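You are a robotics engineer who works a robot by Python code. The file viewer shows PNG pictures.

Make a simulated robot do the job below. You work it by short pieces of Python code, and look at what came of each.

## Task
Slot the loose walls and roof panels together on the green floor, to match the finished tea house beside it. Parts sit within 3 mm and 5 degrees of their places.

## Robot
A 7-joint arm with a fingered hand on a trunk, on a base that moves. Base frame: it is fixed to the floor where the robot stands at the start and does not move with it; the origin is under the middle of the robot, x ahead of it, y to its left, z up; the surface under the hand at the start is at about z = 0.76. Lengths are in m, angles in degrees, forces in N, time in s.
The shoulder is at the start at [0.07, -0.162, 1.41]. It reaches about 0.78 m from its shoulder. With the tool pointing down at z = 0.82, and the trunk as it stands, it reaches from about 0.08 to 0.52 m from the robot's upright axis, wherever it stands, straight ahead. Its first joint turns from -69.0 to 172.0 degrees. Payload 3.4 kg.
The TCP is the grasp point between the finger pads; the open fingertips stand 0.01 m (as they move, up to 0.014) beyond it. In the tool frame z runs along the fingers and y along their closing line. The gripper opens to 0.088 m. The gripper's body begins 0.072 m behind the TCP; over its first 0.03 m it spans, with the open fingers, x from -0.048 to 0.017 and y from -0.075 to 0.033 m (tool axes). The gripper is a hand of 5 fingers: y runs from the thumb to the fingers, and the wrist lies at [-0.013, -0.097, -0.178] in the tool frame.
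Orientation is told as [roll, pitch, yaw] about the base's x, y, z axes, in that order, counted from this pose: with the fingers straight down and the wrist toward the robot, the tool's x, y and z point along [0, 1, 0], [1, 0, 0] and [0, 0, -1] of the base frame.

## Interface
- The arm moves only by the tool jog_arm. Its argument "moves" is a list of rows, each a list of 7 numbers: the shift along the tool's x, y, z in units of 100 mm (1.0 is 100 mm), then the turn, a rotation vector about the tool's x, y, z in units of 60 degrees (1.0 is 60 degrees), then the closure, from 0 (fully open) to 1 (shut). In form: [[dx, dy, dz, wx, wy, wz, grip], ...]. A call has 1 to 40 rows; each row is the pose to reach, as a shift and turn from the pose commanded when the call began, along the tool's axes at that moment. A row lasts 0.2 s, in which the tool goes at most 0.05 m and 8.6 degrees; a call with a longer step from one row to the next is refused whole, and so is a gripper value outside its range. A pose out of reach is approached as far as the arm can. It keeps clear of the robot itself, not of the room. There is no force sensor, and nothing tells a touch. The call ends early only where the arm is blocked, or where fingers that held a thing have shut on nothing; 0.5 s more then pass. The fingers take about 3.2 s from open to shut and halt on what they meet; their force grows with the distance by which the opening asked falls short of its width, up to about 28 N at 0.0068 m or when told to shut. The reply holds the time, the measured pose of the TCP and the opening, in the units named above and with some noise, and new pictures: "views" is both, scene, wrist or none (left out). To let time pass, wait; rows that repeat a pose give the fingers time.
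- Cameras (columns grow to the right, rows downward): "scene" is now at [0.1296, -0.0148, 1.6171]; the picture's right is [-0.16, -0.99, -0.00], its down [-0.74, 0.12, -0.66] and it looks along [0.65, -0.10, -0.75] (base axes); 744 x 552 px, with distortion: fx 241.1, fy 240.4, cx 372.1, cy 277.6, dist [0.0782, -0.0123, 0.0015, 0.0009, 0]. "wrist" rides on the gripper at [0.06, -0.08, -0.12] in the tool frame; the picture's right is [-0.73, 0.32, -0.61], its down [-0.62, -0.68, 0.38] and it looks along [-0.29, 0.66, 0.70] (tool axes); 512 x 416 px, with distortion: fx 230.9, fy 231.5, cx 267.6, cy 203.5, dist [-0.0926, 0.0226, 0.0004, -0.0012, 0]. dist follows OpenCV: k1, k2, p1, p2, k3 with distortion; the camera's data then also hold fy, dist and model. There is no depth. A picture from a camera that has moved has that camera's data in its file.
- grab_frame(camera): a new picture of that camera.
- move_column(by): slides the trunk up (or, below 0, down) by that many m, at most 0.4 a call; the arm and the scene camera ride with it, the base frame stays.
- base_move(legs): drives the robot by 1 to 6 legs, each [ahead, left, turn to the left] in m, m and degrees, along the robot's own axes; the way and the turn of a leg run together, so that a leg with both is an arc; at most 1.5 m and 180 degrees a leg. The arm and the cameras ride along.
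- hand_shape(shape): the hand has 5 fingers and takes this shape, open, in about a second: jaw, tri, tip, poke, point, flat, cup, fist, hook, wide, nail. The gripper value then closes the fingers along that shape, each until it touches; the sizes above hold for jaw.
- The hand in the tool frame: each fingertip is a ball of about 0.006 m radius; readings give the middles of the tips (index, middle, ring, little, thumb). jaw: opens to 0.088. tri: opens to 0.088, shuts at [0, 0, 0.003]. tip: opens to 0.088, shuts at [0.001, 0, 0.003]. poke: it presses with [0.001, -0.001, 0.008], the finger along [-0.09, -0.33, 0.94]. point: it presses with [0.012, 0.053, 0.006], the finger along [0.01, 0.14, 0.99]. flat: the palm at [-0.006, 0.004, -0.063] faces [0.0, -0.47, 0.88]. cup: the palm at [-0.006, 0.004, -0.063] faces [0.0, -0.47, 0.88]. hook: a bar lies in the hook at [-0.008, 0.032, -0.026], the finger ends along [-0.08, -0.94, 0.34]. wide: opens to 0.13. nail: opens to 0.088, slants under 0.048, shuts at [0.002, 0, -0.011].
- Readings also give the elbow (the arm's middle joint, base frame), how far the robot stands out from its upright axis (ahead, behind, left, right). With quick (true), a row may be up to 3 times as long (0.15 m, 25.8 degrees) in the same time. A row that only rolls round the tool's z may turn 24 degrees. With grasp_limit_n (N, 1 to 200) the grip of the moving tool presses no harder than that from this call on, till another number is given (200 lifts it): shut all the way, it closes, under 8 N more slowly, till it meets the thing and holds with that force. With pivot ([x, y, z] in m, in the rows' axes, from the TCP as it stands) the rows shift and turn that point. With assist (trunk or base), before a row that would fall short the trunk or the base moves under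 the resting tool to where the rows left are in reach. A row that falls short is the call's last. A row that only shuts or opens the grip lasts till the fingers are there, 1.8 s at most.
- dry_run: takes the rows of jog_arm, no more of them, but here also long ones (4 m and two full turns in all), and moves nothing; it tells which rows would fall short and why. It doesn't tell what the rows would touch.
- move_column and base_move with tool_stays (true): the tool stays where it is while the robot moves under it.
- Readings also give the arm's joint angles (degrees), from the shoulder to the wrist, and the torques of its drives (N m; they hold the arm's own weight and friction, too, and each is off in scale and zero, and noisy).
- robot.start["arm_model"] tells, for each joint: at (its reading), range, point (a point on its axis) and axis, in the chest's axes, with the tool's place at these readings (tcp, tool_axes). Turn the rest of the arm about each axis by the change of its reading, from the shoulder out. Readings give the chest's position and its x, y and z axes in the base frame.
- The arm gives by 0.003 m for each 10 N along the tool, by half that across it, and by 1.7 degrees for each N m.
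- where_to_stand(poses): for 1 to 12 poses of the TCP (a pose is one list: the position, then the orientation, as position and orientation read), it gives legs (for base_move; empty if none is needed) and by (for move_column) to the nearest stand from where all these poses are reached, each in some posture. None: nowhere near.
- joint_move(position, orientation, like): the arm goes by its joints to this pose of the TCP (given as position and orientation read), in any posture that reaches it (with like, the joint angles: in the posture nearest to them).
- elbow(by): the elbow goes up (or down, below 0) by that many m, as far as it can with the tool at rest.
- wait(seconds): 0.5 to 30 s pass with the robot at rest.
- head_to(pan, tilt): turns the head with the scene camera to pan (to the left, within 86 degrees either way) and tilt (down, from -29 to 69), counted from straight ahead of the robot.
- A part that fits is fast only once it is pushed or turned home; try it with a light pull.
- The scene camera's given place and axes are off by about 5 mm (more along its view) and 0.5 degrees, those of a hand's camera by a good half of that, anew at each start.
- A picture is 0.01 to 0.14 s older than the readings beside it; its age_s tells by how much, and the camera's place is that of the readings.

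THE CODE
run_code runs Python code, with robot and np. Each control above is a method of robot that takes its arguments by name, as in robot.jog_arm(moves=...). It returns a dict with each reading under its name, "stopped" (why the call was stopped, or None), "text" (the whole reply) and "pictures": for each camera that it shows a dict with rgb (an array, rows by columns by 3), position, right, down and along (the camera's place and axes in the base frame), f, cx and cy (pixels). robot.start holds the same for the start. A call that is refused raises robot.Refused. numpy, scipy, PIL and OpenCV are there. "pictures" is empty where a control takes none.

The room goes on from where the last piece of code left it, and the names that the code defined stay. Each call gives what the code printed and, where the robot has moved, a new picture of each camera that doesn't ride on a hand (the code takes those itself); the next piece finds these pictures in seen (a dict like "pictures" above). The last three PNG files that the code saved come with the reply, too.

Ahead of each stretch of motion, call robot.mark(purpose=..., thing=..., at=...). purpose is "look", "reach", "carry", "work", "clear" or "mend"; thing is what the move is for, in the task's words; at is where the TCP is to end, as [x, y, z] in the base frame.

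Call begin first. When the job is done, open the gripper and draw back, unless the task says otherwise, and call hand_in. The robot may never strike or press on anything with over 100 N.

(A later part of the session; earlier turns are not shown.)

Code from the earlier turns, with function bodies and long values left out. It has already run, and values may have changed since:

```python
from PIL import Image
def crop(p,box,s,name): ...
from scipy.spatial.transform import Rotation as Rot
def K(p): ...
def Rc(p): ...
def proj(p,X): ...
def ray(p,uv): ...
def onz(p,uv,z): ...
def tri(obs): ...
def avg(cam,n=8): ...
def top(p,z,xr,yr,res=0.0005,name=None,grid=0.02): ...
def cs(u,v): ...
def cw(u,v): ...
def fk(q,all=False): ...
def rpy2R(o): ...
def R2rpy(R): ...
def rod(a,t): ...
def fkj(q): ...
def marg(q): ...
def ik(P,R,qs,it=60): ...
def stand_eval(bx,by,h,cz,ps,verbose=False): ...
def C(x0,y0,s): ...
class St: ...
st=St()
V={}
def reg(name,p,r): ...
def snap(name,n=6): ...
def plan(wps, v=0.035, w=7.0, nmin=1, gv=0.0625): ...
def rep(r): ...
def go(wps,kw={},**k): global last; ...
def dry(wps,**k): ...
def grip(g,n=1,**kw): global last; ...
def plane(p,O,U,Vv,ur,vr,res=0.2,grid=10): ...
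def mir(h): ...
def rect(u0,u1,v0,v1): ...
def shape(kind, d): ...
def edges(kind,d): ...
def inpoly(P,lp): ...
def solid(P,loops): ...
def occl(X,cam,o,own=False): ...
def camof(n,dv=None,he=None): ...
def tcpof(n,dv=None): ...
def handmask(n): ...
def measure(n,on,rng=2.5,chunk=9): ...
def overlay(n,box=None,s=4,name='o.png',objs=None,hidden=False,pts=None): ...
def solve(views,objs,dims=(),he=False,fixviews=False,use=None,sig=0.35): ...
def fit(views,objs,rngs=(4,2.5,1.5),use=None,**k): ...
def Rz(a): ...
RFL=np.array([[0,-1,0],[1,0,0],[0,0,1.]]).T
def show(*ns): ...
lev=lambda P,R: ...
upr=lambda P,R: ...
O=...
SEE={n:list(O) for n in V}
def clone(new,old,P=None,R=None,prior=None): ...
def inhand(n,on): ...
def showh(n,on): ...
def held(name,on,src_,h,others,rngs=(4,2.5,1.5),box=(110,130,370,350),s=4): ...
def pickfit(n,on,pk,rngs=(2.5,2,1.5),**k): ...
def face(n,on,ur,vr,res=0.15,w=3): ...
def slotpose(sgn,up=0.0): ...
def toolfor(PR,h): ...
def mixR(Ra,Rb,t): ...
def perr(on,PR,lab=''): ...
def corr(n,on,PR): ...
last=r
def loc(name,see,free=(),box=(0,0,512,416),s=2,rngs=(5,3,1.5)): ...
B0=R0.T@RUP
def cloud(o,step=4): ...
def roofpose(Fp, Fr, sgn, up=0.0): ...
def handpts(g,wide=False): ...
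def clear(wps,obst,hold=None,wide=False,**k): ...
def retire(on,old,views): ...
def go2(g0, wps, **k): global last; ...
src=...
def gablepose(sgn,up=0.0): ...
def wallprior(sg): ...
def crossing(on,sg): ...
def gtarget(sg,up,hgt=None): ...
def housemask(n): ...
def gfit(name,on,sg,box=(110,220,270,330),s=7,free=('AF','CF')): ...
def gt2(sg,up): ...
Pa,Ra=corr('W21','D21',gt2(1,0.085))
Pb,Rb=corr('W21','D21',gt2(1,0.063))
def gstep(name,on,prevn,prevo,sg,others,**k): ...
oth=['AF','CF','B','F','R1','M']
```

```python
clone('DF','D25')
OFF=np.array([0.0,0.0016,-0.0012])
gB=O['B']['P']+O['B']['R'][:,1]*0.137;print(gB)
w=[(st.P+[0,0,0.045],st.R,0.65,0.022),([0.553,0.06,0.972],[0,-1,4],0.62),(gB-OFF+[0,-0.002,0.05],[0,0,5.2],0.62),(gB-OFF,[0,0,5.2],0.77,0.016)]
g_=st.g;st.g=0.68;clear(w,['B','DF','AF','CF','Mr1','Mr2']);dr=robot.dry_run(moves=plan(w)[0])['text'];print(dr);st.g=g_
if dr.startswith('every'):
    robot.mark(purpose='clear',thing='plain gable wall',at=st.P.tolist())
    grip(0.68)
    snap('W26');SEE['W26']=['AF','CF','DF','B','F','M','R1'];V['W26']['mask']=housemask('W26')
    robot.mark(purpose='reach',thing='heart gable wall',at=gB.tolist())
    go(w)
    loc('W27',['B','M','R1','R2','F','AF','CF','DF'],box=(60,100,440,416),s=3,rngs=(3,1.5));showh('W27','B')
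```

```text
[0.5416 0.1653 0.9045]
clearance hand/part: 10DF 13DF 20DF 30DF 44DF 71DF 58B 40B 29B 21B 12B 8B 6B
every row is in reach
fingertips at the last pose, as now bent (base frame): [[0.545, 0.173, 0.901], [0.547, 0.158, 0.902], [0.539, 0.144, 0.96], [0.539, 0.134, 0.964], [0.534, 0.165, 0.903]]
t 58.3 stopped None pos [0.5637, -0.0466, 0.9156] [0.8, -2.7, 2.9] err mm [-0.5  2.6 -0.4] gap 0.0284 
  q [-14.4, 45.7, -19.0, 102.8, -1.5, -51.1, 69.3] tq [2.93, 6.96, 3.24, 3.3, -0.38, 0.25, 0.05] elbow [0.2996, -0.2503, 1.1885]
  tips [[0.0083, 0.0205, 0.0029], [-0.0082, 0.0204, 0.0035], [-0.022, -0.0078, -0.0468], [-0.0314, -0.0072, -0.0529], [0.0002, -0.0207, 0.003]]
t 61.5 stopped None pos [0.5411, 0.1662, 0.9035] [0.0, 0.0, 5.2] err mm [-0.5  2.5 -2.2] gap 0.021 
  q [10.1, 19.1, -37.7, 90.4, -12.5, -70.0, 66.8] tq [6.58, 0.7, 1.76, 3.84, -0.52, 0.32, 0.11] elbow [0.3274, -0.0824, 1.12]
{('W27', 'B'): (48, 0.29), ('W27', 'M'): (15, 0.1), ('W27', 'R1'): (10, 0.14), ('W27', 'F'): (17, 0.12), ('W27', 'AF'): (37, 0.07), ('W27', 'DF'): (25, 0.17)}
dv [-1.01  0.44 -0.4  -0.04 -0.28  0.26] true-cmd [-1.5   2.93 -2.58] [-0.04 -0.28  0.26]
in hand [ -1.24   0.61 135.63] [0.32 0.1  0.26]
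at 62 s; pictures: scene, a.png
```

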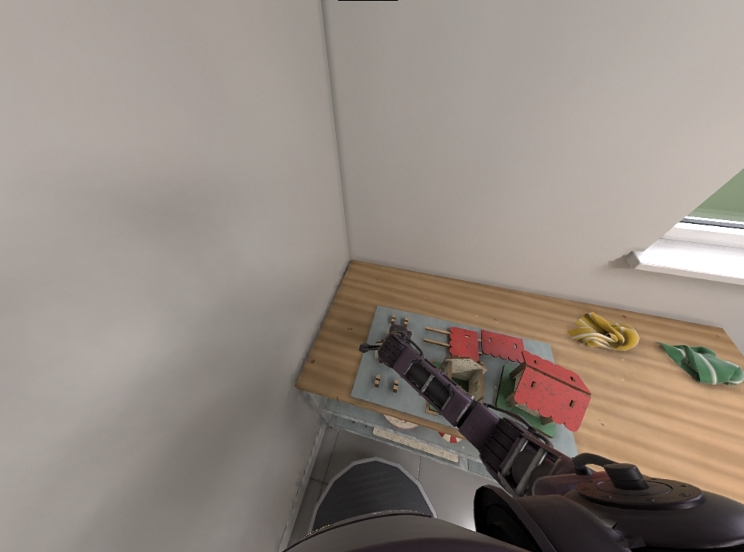

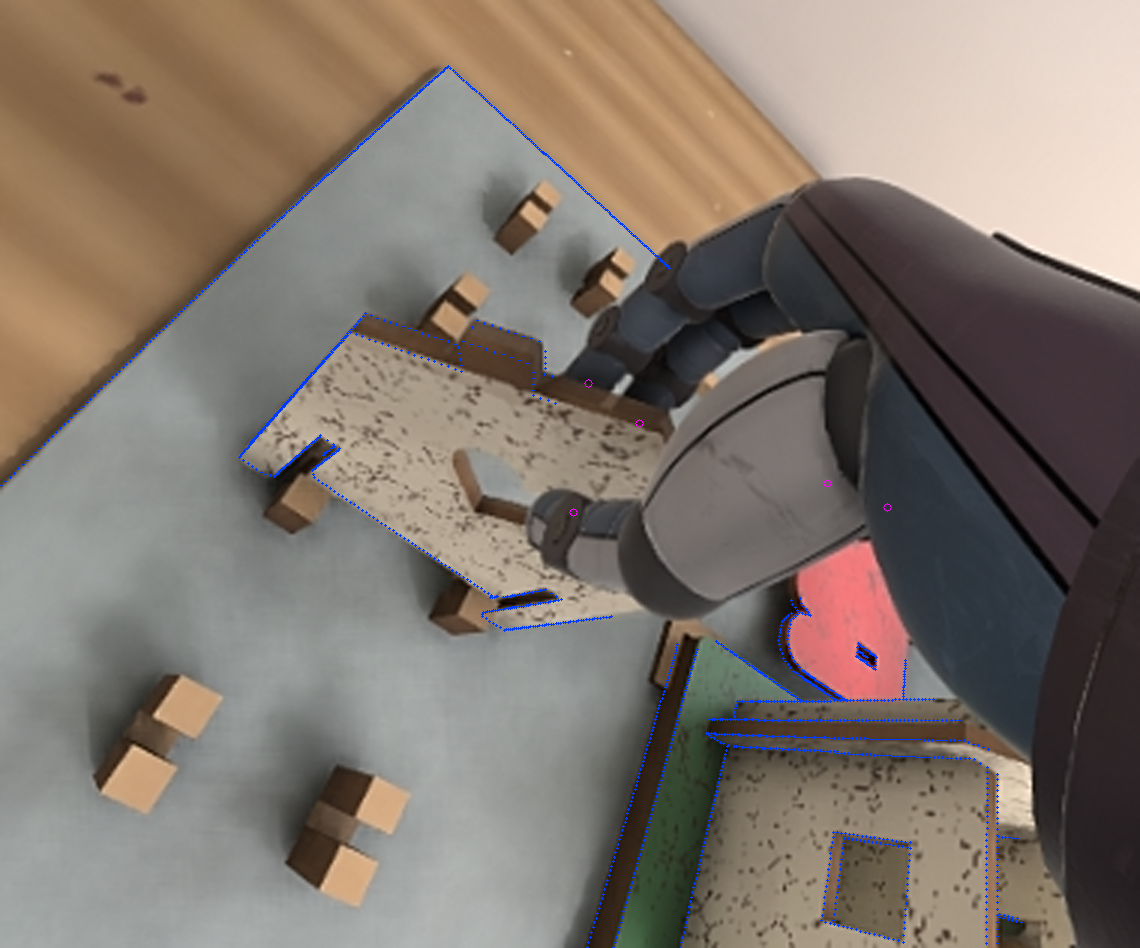

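```python
hB=(np.array([-0.0015,-0.005,0.1357]),Rot.from_rotvec([np.radians(2),0,0]).as_matrix()@B0)
P,R=toolfor(gtarget(-1,0.127),hB);OFF=np.array([-0.0003,0.0018,-0.0008])
w=[(st.P+[0,0,0.04],st.R,1,0.015),([0.53,0.085,1.038],[0,-5,5.2],1),(P-OFF+[0.008,0.02,0.008],R,1),(P-OFF,R,1,0.014)]
g_=st.g;st.g=1;clear(w,['DF','AF','CF','Mr1','Mr2'],('gable',hB));dr=robot.dry_run(moves=plan(w+[(P-OFF-[0,0,0.13],R,1)])[0])['text'];print(dr);st.g=g_
```

```text
clearance hand/part: 122DF/96DF 129DF/96DF 138DF/96DF 147DF/88DF 148DF/62DF 141DF/30DF 131DF/17AF 122DF/24AF 123DF/30CF 125DF/21CF 125DF/17CF 123DF/13AF
every row is in reach
fingertips at the last pose, as now bent (base frame): [[0.495, -0.045, 0.912], [0.496, -0.061, 0.912], [0.474, -0.076, 0.96], [0.473, -0.085, 0.966], [0.462, -0.056, 0.912]]
at 62 s; pictures: scene
```

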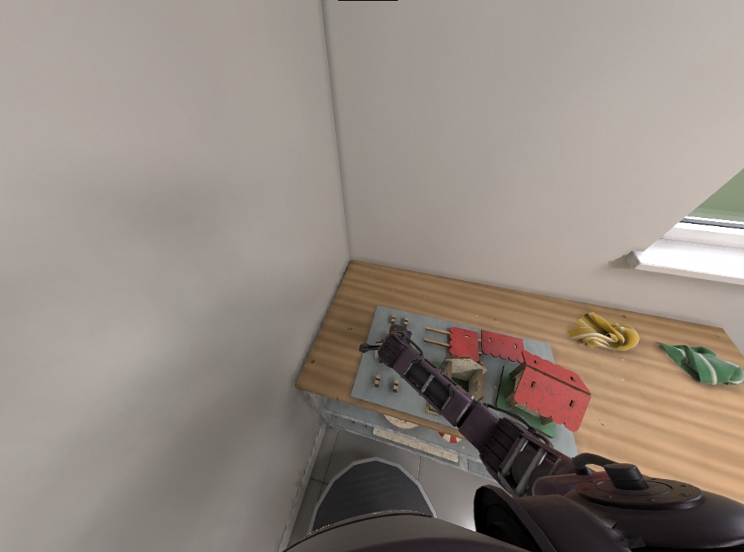

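```python
w=[(st.P+[0,0,0.04],st.R,1,0.015),([0.518,0.095,1.042],[0,-5,5.2],1),(P-OFF+[0.006,0.02,0.008],R,1),(P-OFF,R,1,0.014)]
g_=st.g;st.g=1;clear(w,['DF','AF','CF','Mr1','Mr2'],('gable',hB));dr=robot.dry_run(moves=plan(w+[(P-OFF-[0,0,0.13],R,1)])[0])['text'];print(dr);st.g=g_
if dr.startswith('every'):
    grip(1.0)
    robot.mark(purpose='carry',thing='heart gable wall',at=(P-[0,0,0.127]).tolist())
    go(w)
    oth=['AF','CF','DF','F','R1','M']
    snap('W28');V['W28']['sg']=[0.7]*3+[0.09]*3;V['W28']['mask']=housemask('W28');SEE['W28']=['B28']+oth;P_,R_=tcpof('W28');clone('B28','B',P_+R_@hB[0],R_@hB[1])
    fit(['W28'],[],rngs=(3,2),use=oth);fit(['W28'],['B28'],rngs=(6,4,2.5));gfit('W28','B28',-1,box=(100,180,320,340),s=5)
```

```text
clearance hand/part: 122DF/96DF 129DF/96DF 139DF/96DF 149DF/89DF 154DF/67DF 152DF/41DF 140DF/25AF 128DF/22AF 126DF/31CF 126DF/21CF 126DF/18CF 123DF/13AF
would fall short: row 9, 10, 11 (row 9: the arm would meet the robot's body; short by 0.039 m and 1.0 degrees; another posture of the arm reaches the last pose; with assist the robot looks for a place from which the rows are in reach)
fingertips at the last pose, as now bent (base frame): [[0.495, -0.045, 0.912], [0.496, -0.061, 0.912], [0.474, -0.076, 0.96], [0.473, -0.085, 0.966], [0.462, -0.056, 0.912]]
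at 62 s; pictures: scene
```

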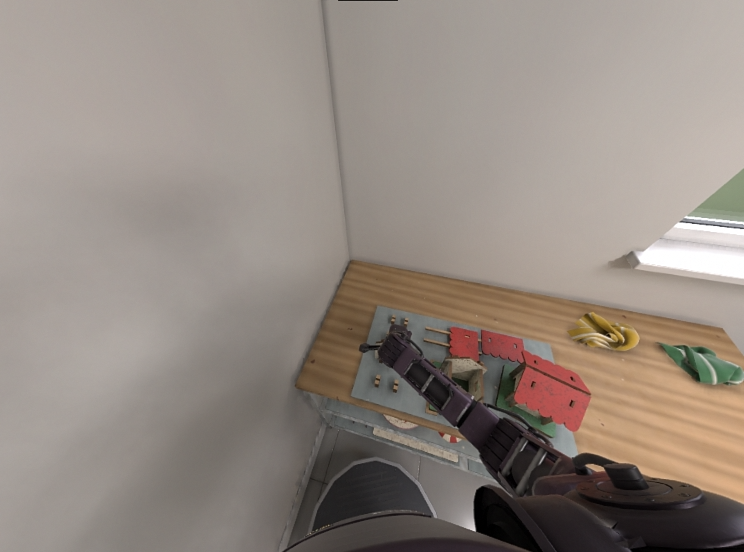

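```python
dz=np.array([0,0,0.04])
for extra in([0,0,0],[-0.006,0,0.006]):
    w=[(np.array([0.525,0.095,1.042])-dz,[0,-4,5.2],1),(P-OFF+[0.006,0.02,0.008]-dz+extra,R,1),(P-OFF-dz+extra,R,1,0.014)]
    g_=st.g;st.g=1;print(robot.dry_run(moves=plan(w)[0])['text']);print(robot.dry_run(moves=plan(w+[(P-OFF-[0,0,0.13]-dz,R,1)])[0])['text']);st.g=g_
```

```text
every row is in reach
fingertips at the last pose, as now bent (base frame): [[0.495, -0.045, 1.002], [0.496, -0.061, 1.002], [0.474, -0.076, 1.05], [0.473, -0.085, 1.056], [0.463, -0.056, 1.002]]
every row is in reach
fingertips at the last pose, as now bent (base frame): [[0.495, -0.045, 0.872], [0.496, -0.061, 0.872], [0.474, -0.076, 0.92], [0.473, -0.085, 0.926], [0.462, -0.056, 0.872]]
every row is in reach
fingertips at the last pose, as now bent (base frame): [[0.489, -0.045, 1.008], [0.49, -0.061, 1.008], [0.468, -0.076, 1.056], [0.467, -0.085, 1.062], [0.457, -0.056, 1.008]]
every row is in reach
fingertips at the last pose, as now bent (base frame): [[0.495, -0.045, 0.872], [0.496, -0.061, 0.872], [0.474, -0.076, 0.92], [0.473, -0.085, 0.926], [0.462, -0.056, 0.872]]
at 62 s; pictures: scene
```

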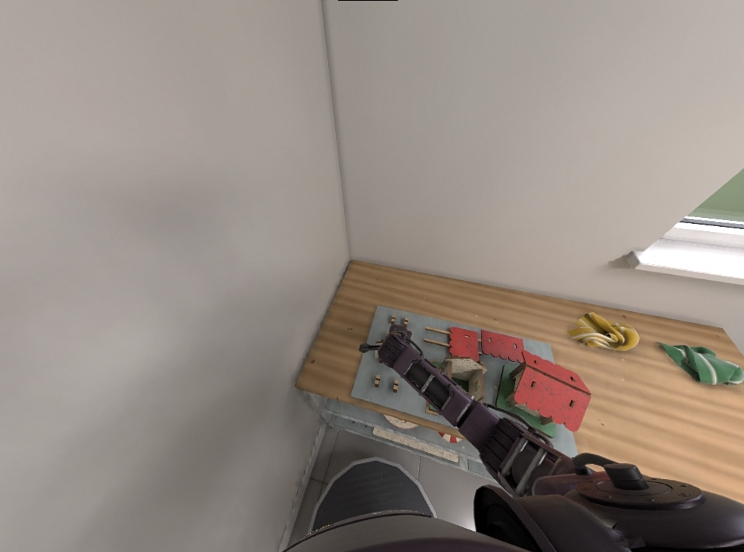

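```python
print(last['trunk travel left (down, up)'])
grip(1.0)
robot.mark(purpose='carry',thing='heart gable wall',at=(P-[0,0,0.127]).tolist())
def col(by,stay=False):
    global last
    t0=last['trunk travel left (down, up)'][1]
    r=robot.move_column(by=by,tool_stays=True) if stay else robot.move_column(by=by);last=r
    if not stay: st.P=st.P+[0,0,t0-r['trunk travel left (down, up)'][1]]
    rep(r);print(r['trunk travel left (down, up)'],r['chest position'])
col(0.04)
held('W28','B28','B',hB,['M','R1','F','AF','CF','DF'],rngs=(6,4,2.5,1.5))
```

```text
[-0.897, 0.043]
t 63.6 stopped None pos [0.5412, 0.1663, 0.9037] [0.0, -0.1, 5.2] err mm [-0.4  2.6 -2. ] gap 0.0001 
  q [10.1, 19.1, -37.7, 90.5, -12.5, -69.9, 66.8] tq [6.38, 1.48, 1.88, 4.18, -0.37, 0.17, 0.07] elbow [0.3287, -0.0856, 1.1198]
  tips [[0.0066, 0.0046, 0.0032], [-0.0069, 0.0049, 0.0035], [-0.02, -0.0062, -0.0521], [-0.0304, -0.0074, -0.0561], [0.0005, -0.0069, 0.0018]]
t 64.5 stopped None pos [0.5396, 0.1671, 0.9439] [0.0, 0.0, 5.2] err mm [-2.   3.4 -1.8] gap 0.0 
  q [10.2, 19.3, -38.0, 90.6, -12.4, -70.1, 67.0] tq [6.36, 0.68, 2.23, 3.93, -0.53, 0.32, 0.05] elbow [0.3249, -0.0844, 1.162]
[-0.937, 0.003] [0.0804, 0.0584, 1.451]
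{('W28', 'B28'): (47, 0.09), ('W28', 'M'): (14, 0.02), ('W28', 'R1'): (10, 0.1), ('W28', 'F'): (17, 0.15), ('W28', 'AF'): (40, 0.12), ('W28', 'CF'): (13, 0.12), ('W28', 'DF'): (33, 0.19)}
B28 [535.  165.1 807.6] [0.1  2.34 1.78] sd [0.29 0.24 0.55 0.12 0.14 0.16]
dv [ 1.12 -0.27  0.35 -0.1  -0.06 -0.02] true-cmd [-0.87  3.13 -1.43] [-0.1  -0.06 -0.02]
in hand [ -1.    -5.96 136.62] [2.39 0.27 3.4 ]
at 64 s; pictures: scene, a.png
```

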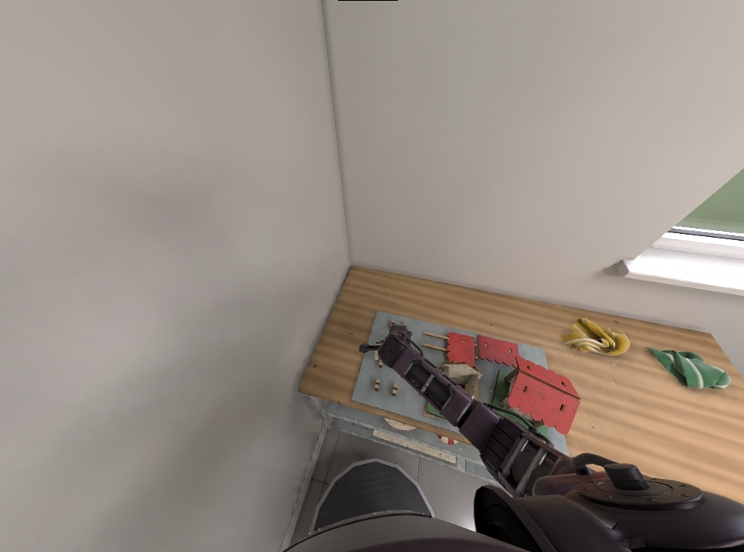

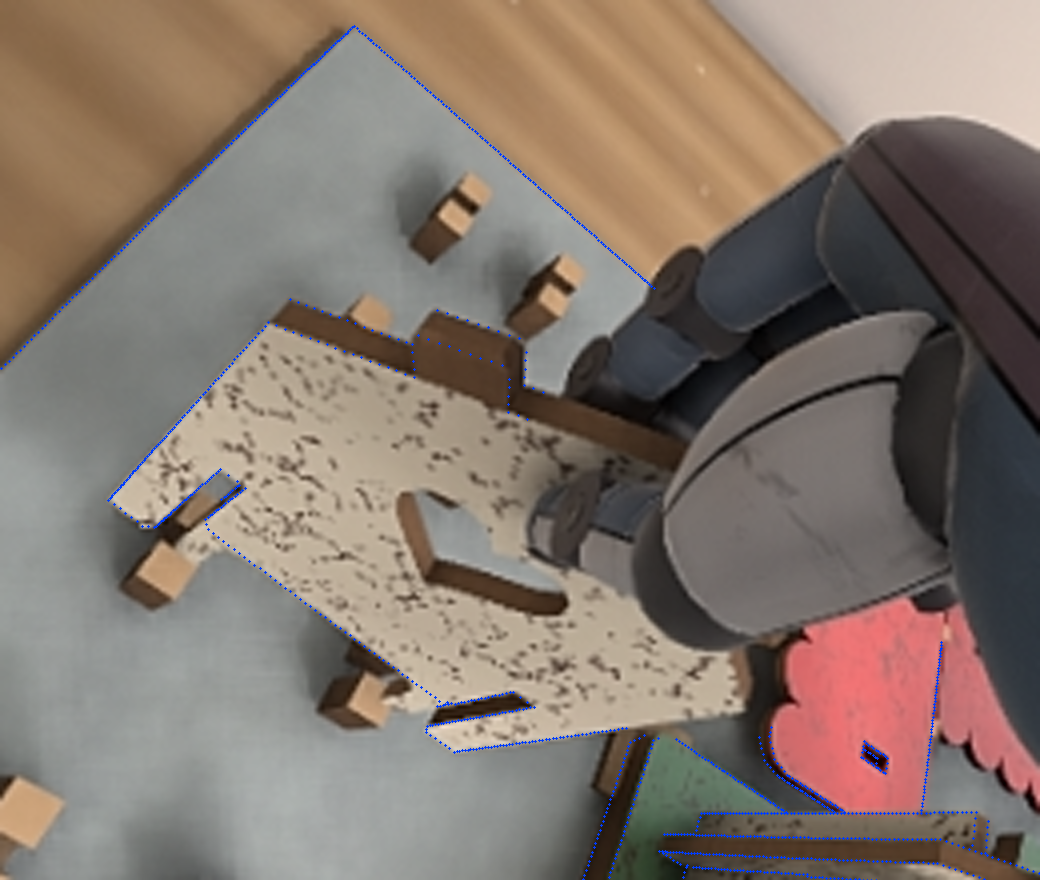

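```python
Image.fromarray(face('W28','B28',(-65,65),(-10,120),0.14)).save('b.png')
hB=inhand('W28','B28');P,R=toolfor(gtarget(-1,0.126),hB)
w=[([0.525,0.095,1.042],mixR(st.R,R,0.5),1),(P-OFF+[0.006,0.02,0.009],R,1),(P-OFF,R,1,0.014)]
clear(w,['DF','AF','CF','Mr1','Mr2'],('gable',hB));dr=robot.dry_run(moves=plan(w)[0])['text'];print(dr)
if dr.startswith('every'):
    go(w)
    oth=['AF','CF','DF','F','R1','M']
    gstep('W29','B29','W28','B28',-1,oth,box=(100,180,320,340),s=5)
```

```text
clearance hand/part: 148DF/85DF 154DF/68DF 152DF/48DF 143DF/32AF 129DF/20AF 126DF/36CF 127DF/21CF 126DF/17CF 123DF/12AF
every row is in reach
fingertips at the last pose, as now bent (base frame): [[0.484, -0.047, 1.04], [0.485, -0.06, 1.04], [0.474, -0.075, 1.097], [0.476, -0.085, 1.102], [0.472, -0.055, 1.041]]
t 66.9 stopped None pos [0.478, -0.0532, 1.0425] [-0.1, -2.3, 8.4] err mm [-1.7  3.  -2.6] gap 0.0002 
  q [-35.7, 25.6, 10.2, 132.9, 5.1, -64.0, 35.2] tq [-0.33, 3.35, 2.06, 4.39, -0.35, 0.42, 0.06] elbow [0.1659, -0.2371, 1.2071]
{('W29', 'B29'): (33, 0.09), ('W29', 'AF'): (19, 0.14), ('W29', 'CF'): (20, 0.08), ('W29', 'DF'): (4, 0.36), ('W29', 'F'): (17, 0.05), ('W29', 'R1'): (17, 0.19), ('W29', 'M'): (25, 0.02)}
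F [518.1 -52.5 774.6] [ 0.   -0.    4.78] sd [0.77 0.34 0.2  0.05 0.05 0.29]
 AF off target mm (u,v,w) [1.78 0.04 0.07] deg [ 0.3  -0.33 -0.  ]
 CF off target mm (u,v,w) [ 3.19  0.13 -0.14] deg [ 0.15  0.22 -0.02]
 B29 off target mm (u,v,w) [ -1.23 124.59  -0.22] deg [-0.23  0.04 -0.23]
in hand [ -1.05  -6.45 136.58] [2.51 0.28 3.53]
AF gable slot mouth - wall slot mouth (x,y,z mm) [-1.72  1.45  9.53]
CF gable slot mouth - wall slot mouth (x,y,z mm) [-3.11  1.36  9.09]
dv [-0.9  -0.16  0.42 -0.02  0.02 -0.05] true-cmd [-2.58  2.85 -2.22] [0.21 0.13 0.  ]
at 67 s; pictures: scene, b.png, a.png
```

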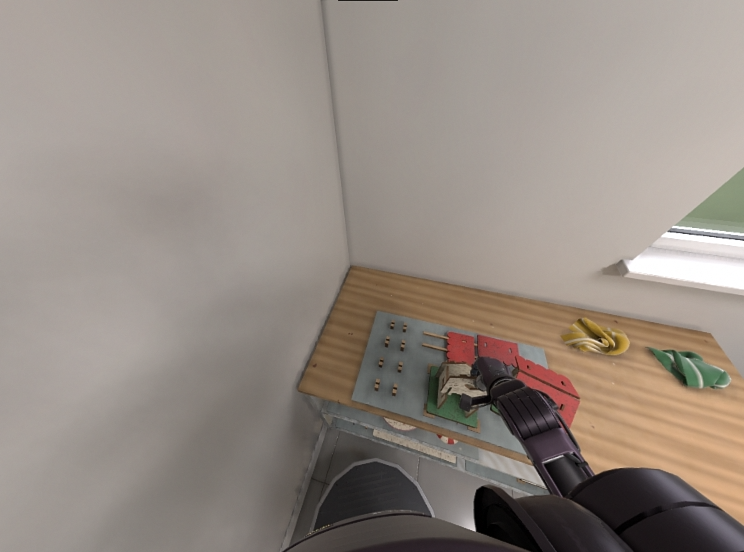

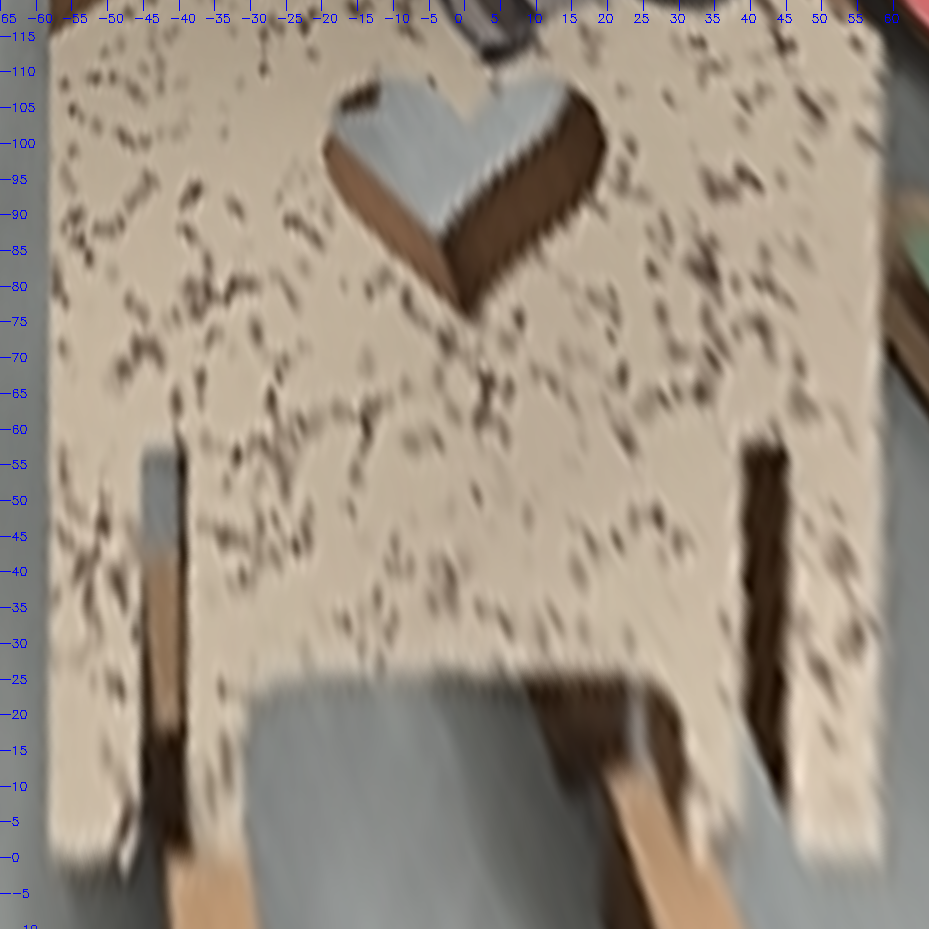

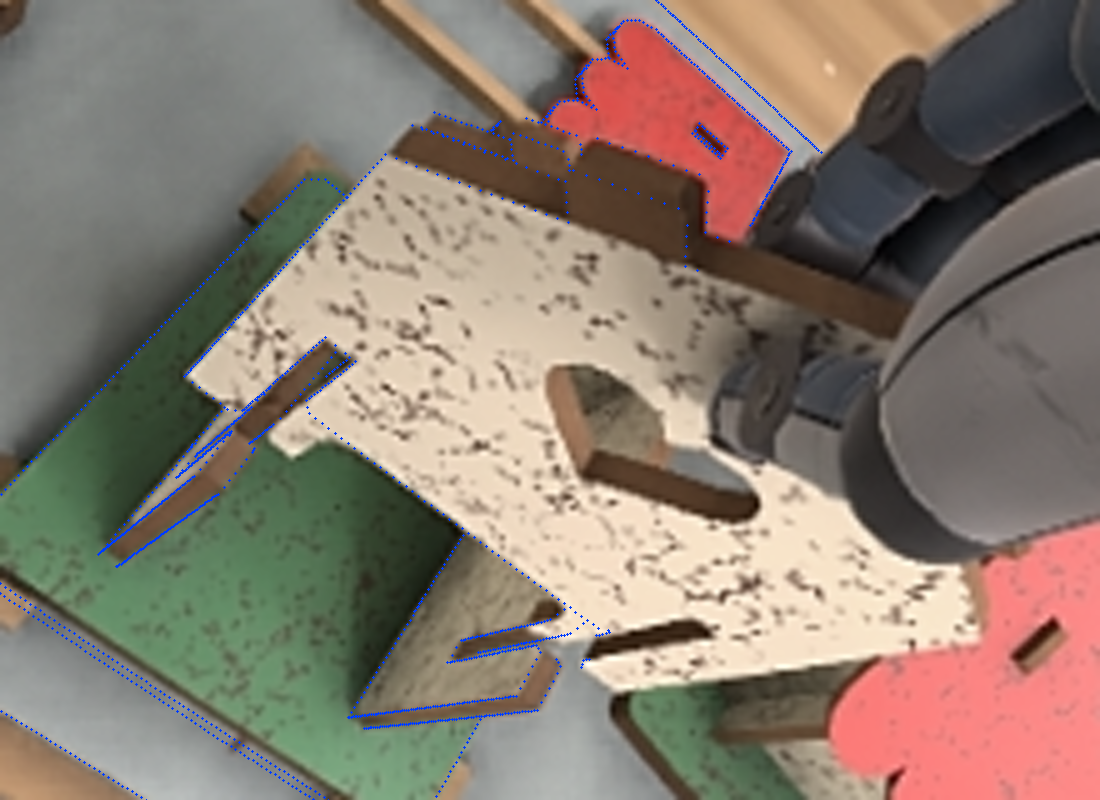

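```python
src=src.replace("        return [mir(h)],d['t']\n    if kind=='floor'","""        if d['ar']>0:
            h=[(26,d['ar']),(30.5,d['ar']-4.5),(30.5,0),(c-s-2.3,0),(c-s,4.5)]+h[2:]
            return [mir(h),mir([(0,75.5),(16.5,92),(19.7,100),(16.5,107),(9.8,109),(3.5,107),(0,102.5)])],d['t']
        return [mir(h)],d['t']
    if kind=='floor'""")
src=src.replace("def handmask(n):","def handmask(n,far=False):").replace("for pl in p.get('mask',[]):","for pl in (p.get('mask',[]) if far else [])+p.get('mask2',[]):").replace("im=c['rgb'].astype(float);hm=handmask(n)","im=c['rgb'].astype(float);hm=handmask(n,on in('M','R2'))")
src=src.replace("        if i in o.get('skip',())","        if o['kind']=='gable' and i>=len(E)-24: continue\n        if i in o.get('skip',())")
exec(src);open('fw.py','w').write(src)
O['F']['P']=np.array([0.5218,-0.0525,0.7746]);O['F']['R']=Rz(4.67)@RFL
for k,sg in(('AF',-1),('CF',1)): O[k]['P'],O[k]['R']=slotpose(sg)
def gabprior(sg):
    def f(P,R):
        T=gtarget(sg,0,0);e=T[1].T@(P-T[0])*1000
        return np.array([e[0]/0.4,(P[2]-0.7816)*1000/0.3,e[2]/0.4,R[2,0]/np.radians(0.05),R[2,2]/np.radians(0.15)])
    return f
O['DF']['prior']=gabprior(1);V['W26']['sg']=[0.7]*3+[0.09]*3
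print(fit(['W26','W27','W28'],['AF','CF','DF','F','B28'],rngs=(2.5,1.5,1.2)));show('F');perr('AF',slotpose(-1));perr('CF',slotpose(1));perr('DF',gablepose(1));showh('W28','B28')
V['W29']['dv']=np.zeros(6);fit(['W29'],[],rngs=(2.5,1.5),use=oth);h=inhand('W28','B28');P_,R_=tcpof('W29');clone('B29','B',P_+R_@h[0],R_@h[1])
def gfit2(name,on,sg,box=(100,180,320,340),s=5):
    print(fit([name],[on],rngs=(2.5,1.8,1.3)));perr(on,gtarget(sg,0));showh(name,on);crossing(on,sg)
    print('dv',V[name]['dv'].round(2),'true-cmd',((tcpof(name)[0]-st.P)*1000).round(2),Rot.from_matrix(tcpof(name)[1]@st.R.T).as_rotvec(degrees=True).round(2));overlay(name,box,s,'a.png')
gfit2('W29','B29',-1)
```

```text
{('W26', 'AF'): (69, 0.06), ('W26', 'CF'): (49, 0.05), ('W26', 'DF'): (40, 0.1), ('W26', 'B'): (32, 0.05), ('W26', 'F'): (36, 0.1), ('W26', 'M'): (8, 0.05), ('W26', 'R1'): (19, 0.21), ('W27', 'B'): (46, 0.27), ('W27', 'M'): (15, 0.1), ('W27', 'R1'): (10, 0.07), ('W27', 'F'): (17, 0.11), ('W27', 'AF'): (31, 0.1), ('W27', 'DF'): (26, 0.12), ('W28', 'B28'): (50, 0.08), ('W28', 'M'): (13, 0.02), ('W28', 'R1'): (10, 0.12), ('W28', 'F'): (18, 0.1), ('W28', 'AF'): (35, 0.07), ('W28', 'CF'): (13, 0.08), ('W28', 'DF'): (31, 0.08)}
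F [521.4 -52.3 774.7] [-0.    0.    4.72] sd [0.17 0.14 0.15 0.05 0.05 0.1 ]
 AF off target mm (u,v,w) [-0.37 -0.11 -0.02] deg [0.2  0.09 0.01]
 CF off target mm (u,v,w) [-0.09 -0.   -0.42] deg [0.18 0.43 0.  ]
 DF off target mm (u,v,w) [-0.29  0.29  0.32] deg [ 0.11  0.31 -0.02]
in hand [ -1.    -5.93 136.49] [2.34 0.26 3.4 ]
{('W29', 'B29'): (48, 0.09), ('W29', 'AF'): (14, 0.08), ('W29', 'CF'): (18, 0.08), ('W29', 'DF'): (4, 0.18), ('W29', 'F'): (15, 0.05), ('W29', 'R1'): (17, 0.16), ('W29', 'M'): (25, 0.02)}
 B29 off target mm (u,v,w) [ -1.57 124.75   2.86] deg [-0.1  -0.01 -0.2 ]
in hand [ -1.05  -6.46 136.12] [2.41 0.25 3.43]
AF gable slot mouth - wall slot mouth (x,y,z mm) [-2.98  1.35  9.72]
CF gable slot mouth - wall slot mouth (x,y,z mm) [-2.99  1.29  9.32]
dv [-0.96 -0.19  0.11 -0.02 -0.01 -0.05] true-cmd [-2.65  2.82 -2.53] [0.21 0.1  0.01]
at 67 s; pictures: a.png
```

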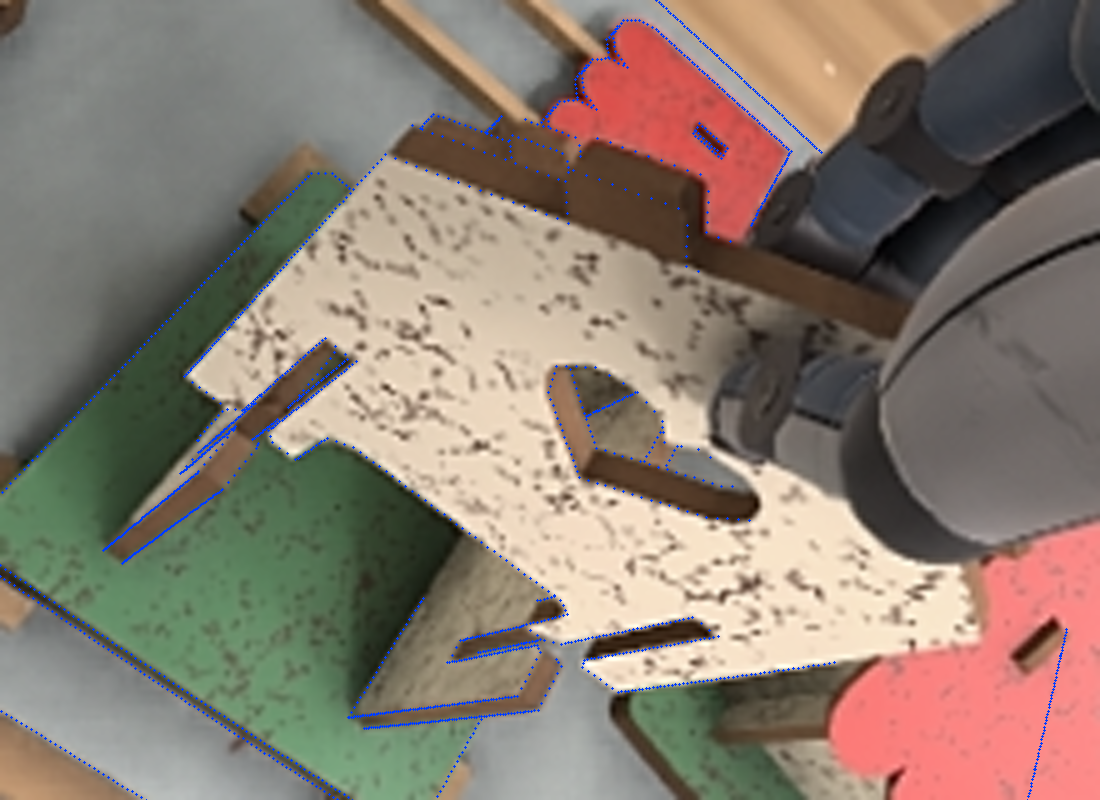

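```python
def gstep2(name,on,prevn,prevo,sg,others,**k):
    h=inhand(prevn,prevo);snap(name);V[name]['sg']=[0.7]*3+[0.09]*3;V[name]['mask']=housemask(name);SEE[name]=[on]+others;P,R=tcpof(name);clone(on,prevo,P+R@h[0],R@h[1])
    fit([name],[],rngs=(2.5,1.5),use=others);P,R=tcpof(name);clone(on,prevo,P+R@h[0],R@h[1]);gfit2(name,on,sg,**k)
Pa,Ra=corr('W29','B29',gtarget(-1,0.119));Pb,Rb=corr('W29','B29',gtarget(-1,0.102))
robot.mark(purpose='work',thing='heart gable wall',at=(Pb-[0,0,0.102]).tolist())
go([(Pa,Ra,1,0.004),(Pb,Rb,1,0.006)])
gstep2('W30','B30','W29','B29',-1,oth)
e=O['B30']['P']-gtarget(-1,0.102)[0]
if abs(e[2])<0.003 and np.linalg.norm(e[:2])<0.003:
    Pa,Ra=corr('W30','B30',gtarget(-1,0.063));go([(Pa,Ra,1,0.011)])
    gstep2('W31','B31','W30','B30',-1,oth)
```

```text
t 68.3 stopped None pos [0.4809, -0.0553, 1.02] [-0.6, -2.3, 8.1] err mm [-1.5  1.8 -2.4] gap 0.0004 
  q [-35.1, 24.4, 9.0, 128.2, 3.3, -59.9, 34.7] tq [-0.47, 3.33, 2.08, 4.13, -0.38, 0.61, 0.05] elbow [0.1641, -0.2305, 1.2046]
{('W30', 'B30'): (45, 0.07), ('W30', 'AF'): (12, 0.18), ('W30', 'CF'): (16, 0.2), ('W30', 'DF'): (15, 0.19), ('W30', 'F'): (14, 0.05), ('W30', 'R1'): (15, 0.24), ('W30', 'M'): (27, 0.09)}
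 B30 off target mm (u,v,w) [  1.73 102.27   0.22] deg [-0.12 -1.11  0.23]
in hand [ -1.06  -6.76 135.8 ] [2.51 0.24 4.4 ]
AF gable slot mouth - wall slot mouth (x,y,z mm) [  0.74  -1.66 -13.07]
CF gable slot mouth - wall slot mouth (x,y,z mm) [ -0.88  -1.83 -12.84]
dv [-0.9  -0.1  -0.19  0.05 -0.05  0.13] true-cmd [-2.4   1.67 -2.57] [-0.02  0.1  -0.15]
t 69.5 stopped None pos [0.479, -0.0531, 0.9813] [-0.2, -2.8, 9.6] err mm [-3.2  2.8 -1.8] gap 0.0003 
  q [-34.4, 22.5, 6.7, 120.1, 1.2, -51.1, 33.7] tq [-1.21, 4.06, 2.27, 4.23, -0.21, 0.6, 0.09] elbow [0.1593, -0.2175, 1.1999]
{('W31', 'B31'): (39, 0.08), ('W31', 'AF'): (16, 0.1), ('W31', 'CF'): (16, 0.1), ('W31', 'DF'): (17, 0.08), ('W31', 'F'): (29, 0.1), ('W31', 'R1'): (9, 0.31), ('W31', 'M'): (29, 0.08)}
 B31 off target mm (u,v,w) [ 1.15 64.04 -0.12] deg [ 0.53 -0.3   0.86]
in hand [ -3.43  -6.7  135.95] [ 2.42 -0.8   4.97]
AF gable slot mouth - wall slot mouth (x,y,z mm) [  0.44  -1.09 -51.76]
CF gable slot mouth - wall slot mouth (x,y,z mm) [ -0.    -1.18 -50.62]
dv [-0.38 -0.36  0.44  0.01 -0.11  0.02] true-cmd [-3.55  2.42 -1.38] [ 0.17 -0.28  0.16]
at 70 s; pictures: scene, a.png
```

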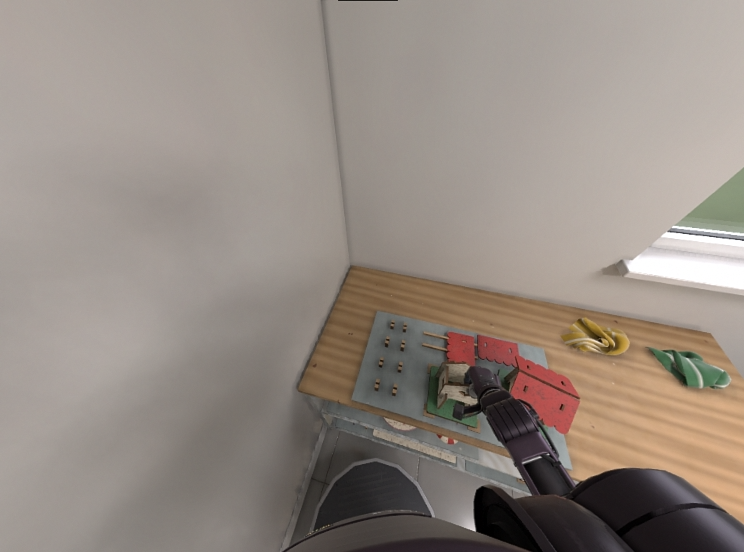

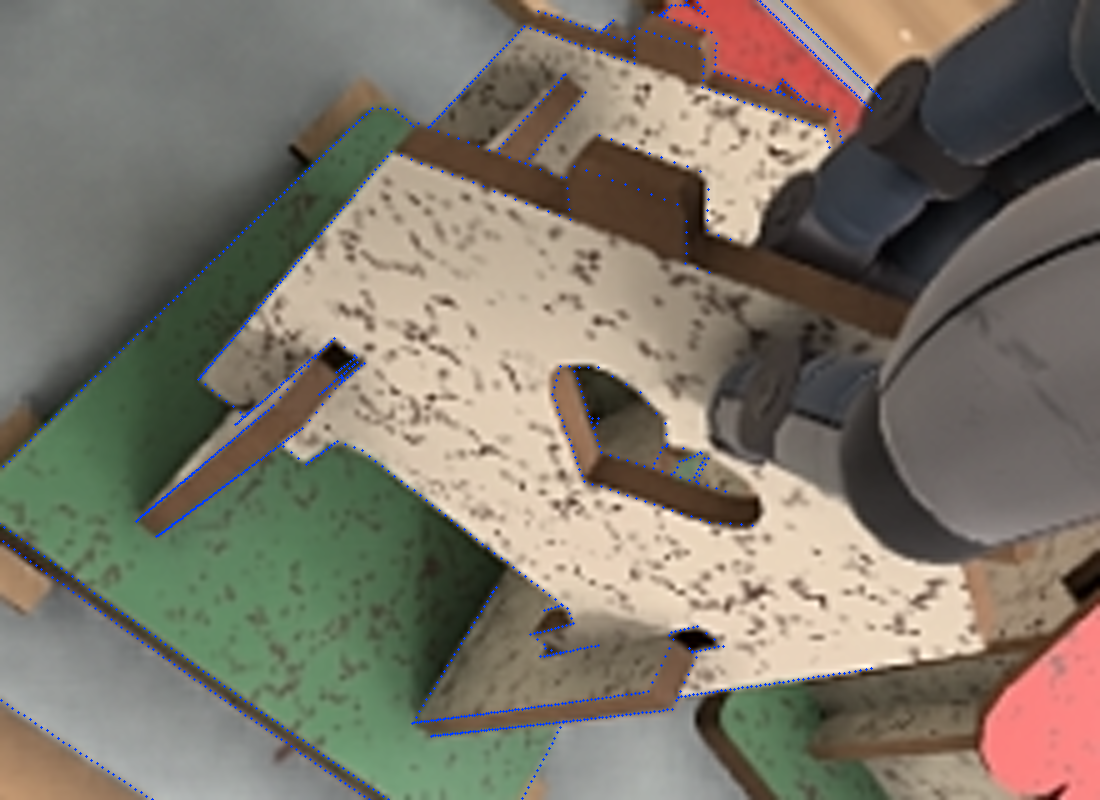

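```python
Pa,Ra=corr('W31','B31',gtarget(-1,0.060));Pb,Rb=corr('W31','B31',gtarget(-1,0.046))
go([(Pa,Ra,1,0.003),(Pb,Rb,1,0.005)])
gstep2('W32','B32','W31','B31',-1,oth)
e=O['B32']['P']-gtarget(-1,0.046)[0]
if abs(e[2])<0.002:
    z=O['B32']['P'][2]-0.7816
    go([(st.P-[0,0,z-0.004],st.R,1,0.01),(st.P-[0,0,z+0.003],st.R,1,0.003)])
    gstep2('W33','B33','W32','B32',-1,oth)
```

```text
t 70.9 stopped None pos [0.4835, -0.0552, 0.9703] [0.7, -2.6, 9.5] err mm [0.1 1.5 5.2] gap 0.0006 
  q [-33.4, 22.9, 6.5, 116.7, 2.6, -48.4, 33.6] tq [-4.04, 1.0, -1.41, -0.3, 0.63, -0.47, 0.01] elbow [0.1655, -0.2216, 1.199]
{('W32', 'B32'): (42, 0.07), ('W32', 'AF'): (16, 0.26), ('W32', 'CF'): (22, 0.35), ('W32', 'DF'): (17, 0.12), ('W32', 'F'): (30, 0.05), ('W32', 'R1'): (7, 0.22), ('W32', 'M'): (29, 0.18)}
 B32 off target mm (u,v,w) [-0.5  56.13 -3.24] deg [ 1.45 -0.43 -1.26]
in hand [ -1.55  -5.34 132.41] [1.24 0.45 5.06]
AF gable slot mouth - wall slot mouth (x,y,z mm) [  3.49   0.82 -58.11]
CF gable slot mouth - wall slot mouth (x,y,z mm) [  2.89   0.73 -60.08]
dv [-2.12 -0.28 -0.04 -0.04 -0.18  0.02] true-cmd [-1.98  1.19  5.13] [ 0.16 -0.6  -0.21]
at 71 s; pictures: scene, a.png
```

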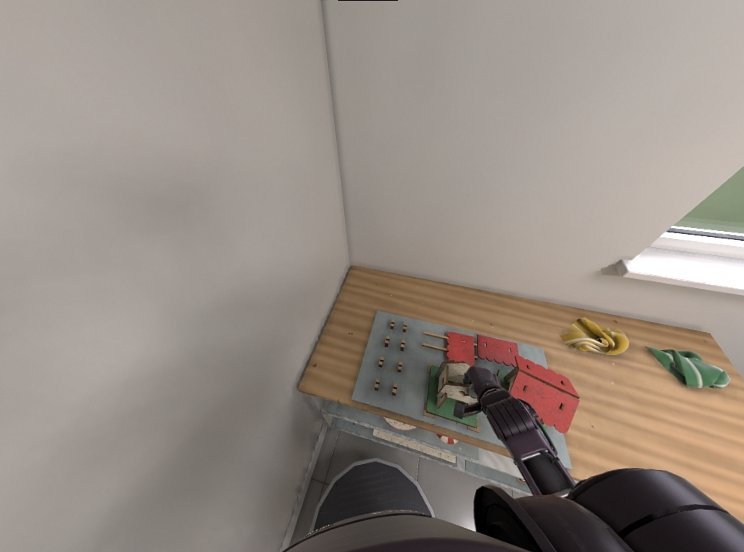

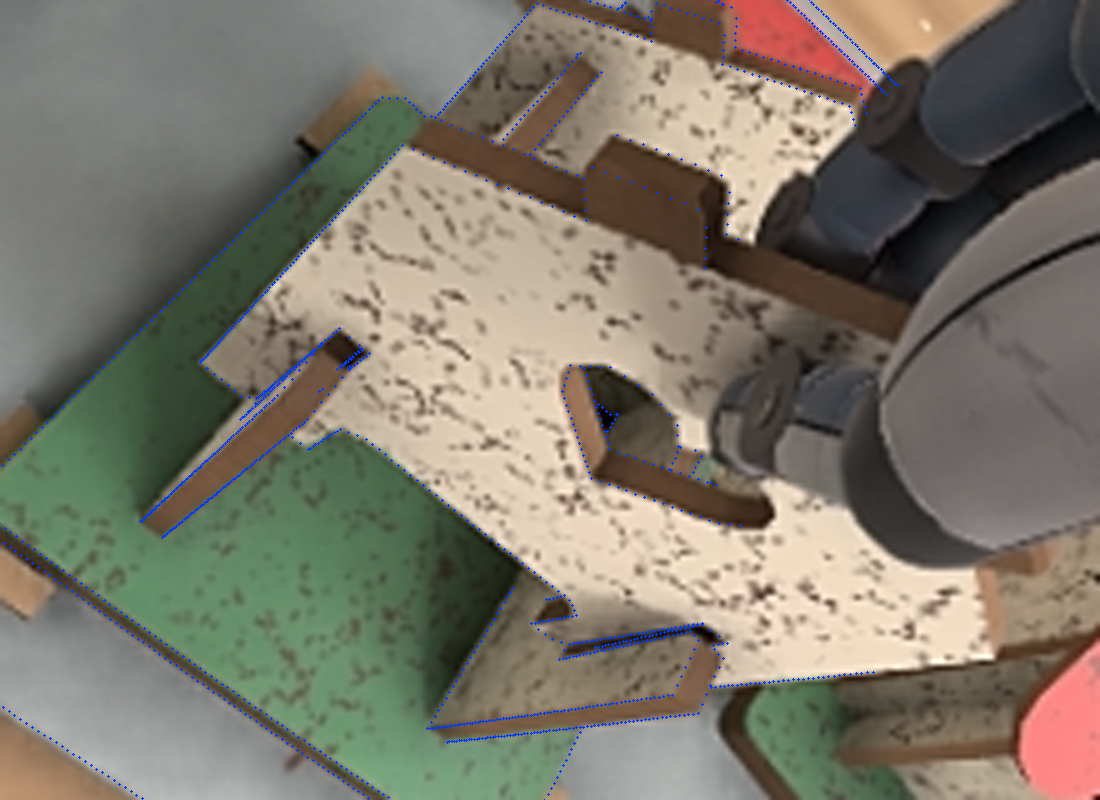

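```python
robot.mark(purpose='mend',thing='heart gable wall',at=(st.P+[-0.0018,0,0.0105]).tolist())
go([(st.P+[-0.0005,0,0.007],st.R,1,0.005),(st.P+[-0.0018,0,0.0105],st.R,1,0.002)])
gstep2('W33','B33','W32','B32',-1,oth);print(last['fingertips'])
```

```text
t 72.2 stopped None pos [0.4803, -0.0554, 0.9744] [0.7, -2.2, 9.5] err mm [-1.3  1.3 -1.2] gap 0.0001 
  q [-33.9, 22.9, 6.6, 118.0, 2.8, -49.5, 33.6] tq [-1.06, 4.2, 2.01, 4.22, -0.13, 0.57, 0.06] elbow [0.1617, -0.2227, 1.1997]
{('W33', 'B33'): (44, 0.12), ('W33', 'AF'): (16, 0.15), ('W33', 'CF'): (17, 0.18), ('W33', 'DF'): (18, 0.1), ('W33', 'F'): (27, 0.08), ('W33', 'R1'): (7, 0.09), ('W33', 'M'): (27, 0.07)}
 B33 off target mm (u,v,w) [-1.15 59.1   0.2 ] deg [ 0.39 -0.5  -1.15]
in hand [ -1.92  -6.07 133.57] [1.84 0.27 5.21]
AF gable slot mouth - wall slot mouth (x,y,z mm) [  0.06   1.18 -55.23]
CF gable slot mouth - wall slot mouth (x,y,z mm) [ -0.66   1.08 -57.03]
dv [-0.7   0.62  0.02  0.08 -0.1   0.1 ] true-cmd [-1.97  1.89 -1.21] [ 0.21 -0.13 -0.13]
[[0.0072, 0.005, 0.003], [-0.0063, 0.004, 0.0009], [-0.021, -0.0039, -0.055], [-0.0312, -0.0053, -0.0584], [-0.0004, -0.0074, 0.0011]]
at 72 s; pictures: scene, a.png
```

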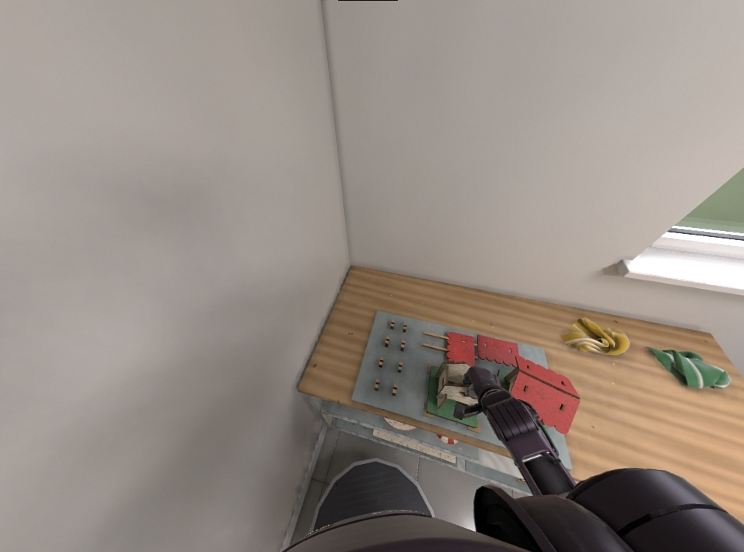

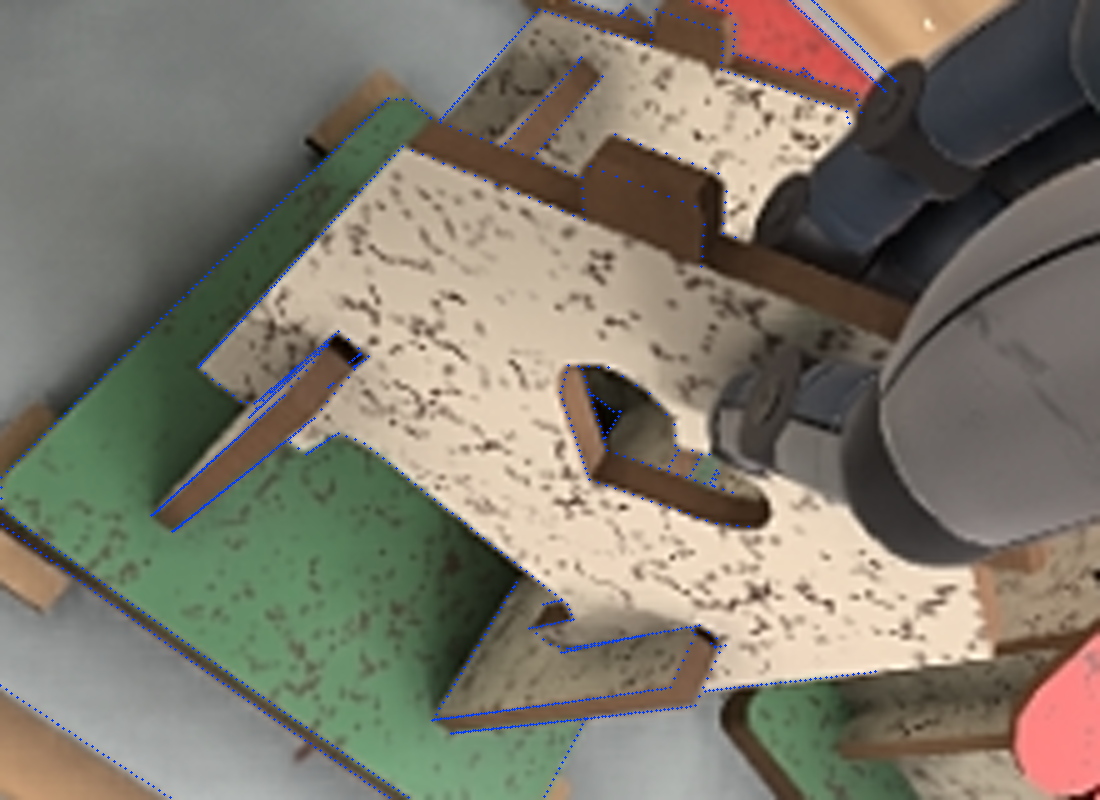

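```python
robot.mark(purpose='work',thing='heart gable wall',at=(st.P-[0,0,0.059]).tolist())
Rn=Rot.from_rotvec(gtarget(-1,0)[1][:,2]*np.radians(0.8)).as_matrix()@st.R
go([(st.P+[0,0.0009,-0.0015],Rn,1,0.0015),(st.P+[0,0.0009,-0.009],Rn,1,0.003)])
gstep2('W34','B34','W33','B33',-1,oth)
```

```text
t 73.4 stopped None pos [0.4795, -0.0532, 0.9648] [0.0, -2.2, 9.7] err mm [-2.1  2.6 -1.8] gap 0.0006 
  q [-33.4, 22.0, 5.9, 116.4, 1.2, -48.6, 33.3] tq [-1.26, 3.13, 1.91, 4.33, -0.25, 0.59, 0.07] elbow [0.1634, -0.2148, 1.1974]
{('W34', 'B34'): (39, 0.1), ('W34', 'AF'): (21, 0.34), ('W34', 'CF'): (20, 0.1), ('W34', 'DF'): (19, 0.15), ('W34', 'F'): (30, 0.14), ('W34', 'R1'): (4, 0.16), ('W34', 'M'): (29, 0.06)}
 B34 off target mm (u,v,w) [-0.79 49.68 -1.4 ] deg [ 1.53 -0.63 -0.55]
in hand [ -1.56  -3.5  134.04] [0.7  0.26 5.5 ]
AF gable slot mouth - wall slot mouth (x,y,z mm) [  1.78   0.97 -65.08]
CF gable slot mouth - wall slot mouth (x,y,z mm) [  0.87   0.85 -66.01]
dv [-0.89 -1.11  0.56  0.13 -0.04  0.09] true-cmd [-2.95  1.47 -1.27] [ 0.37 -0.11  0.03]
at 73 s; pictures: scene, a.png
```

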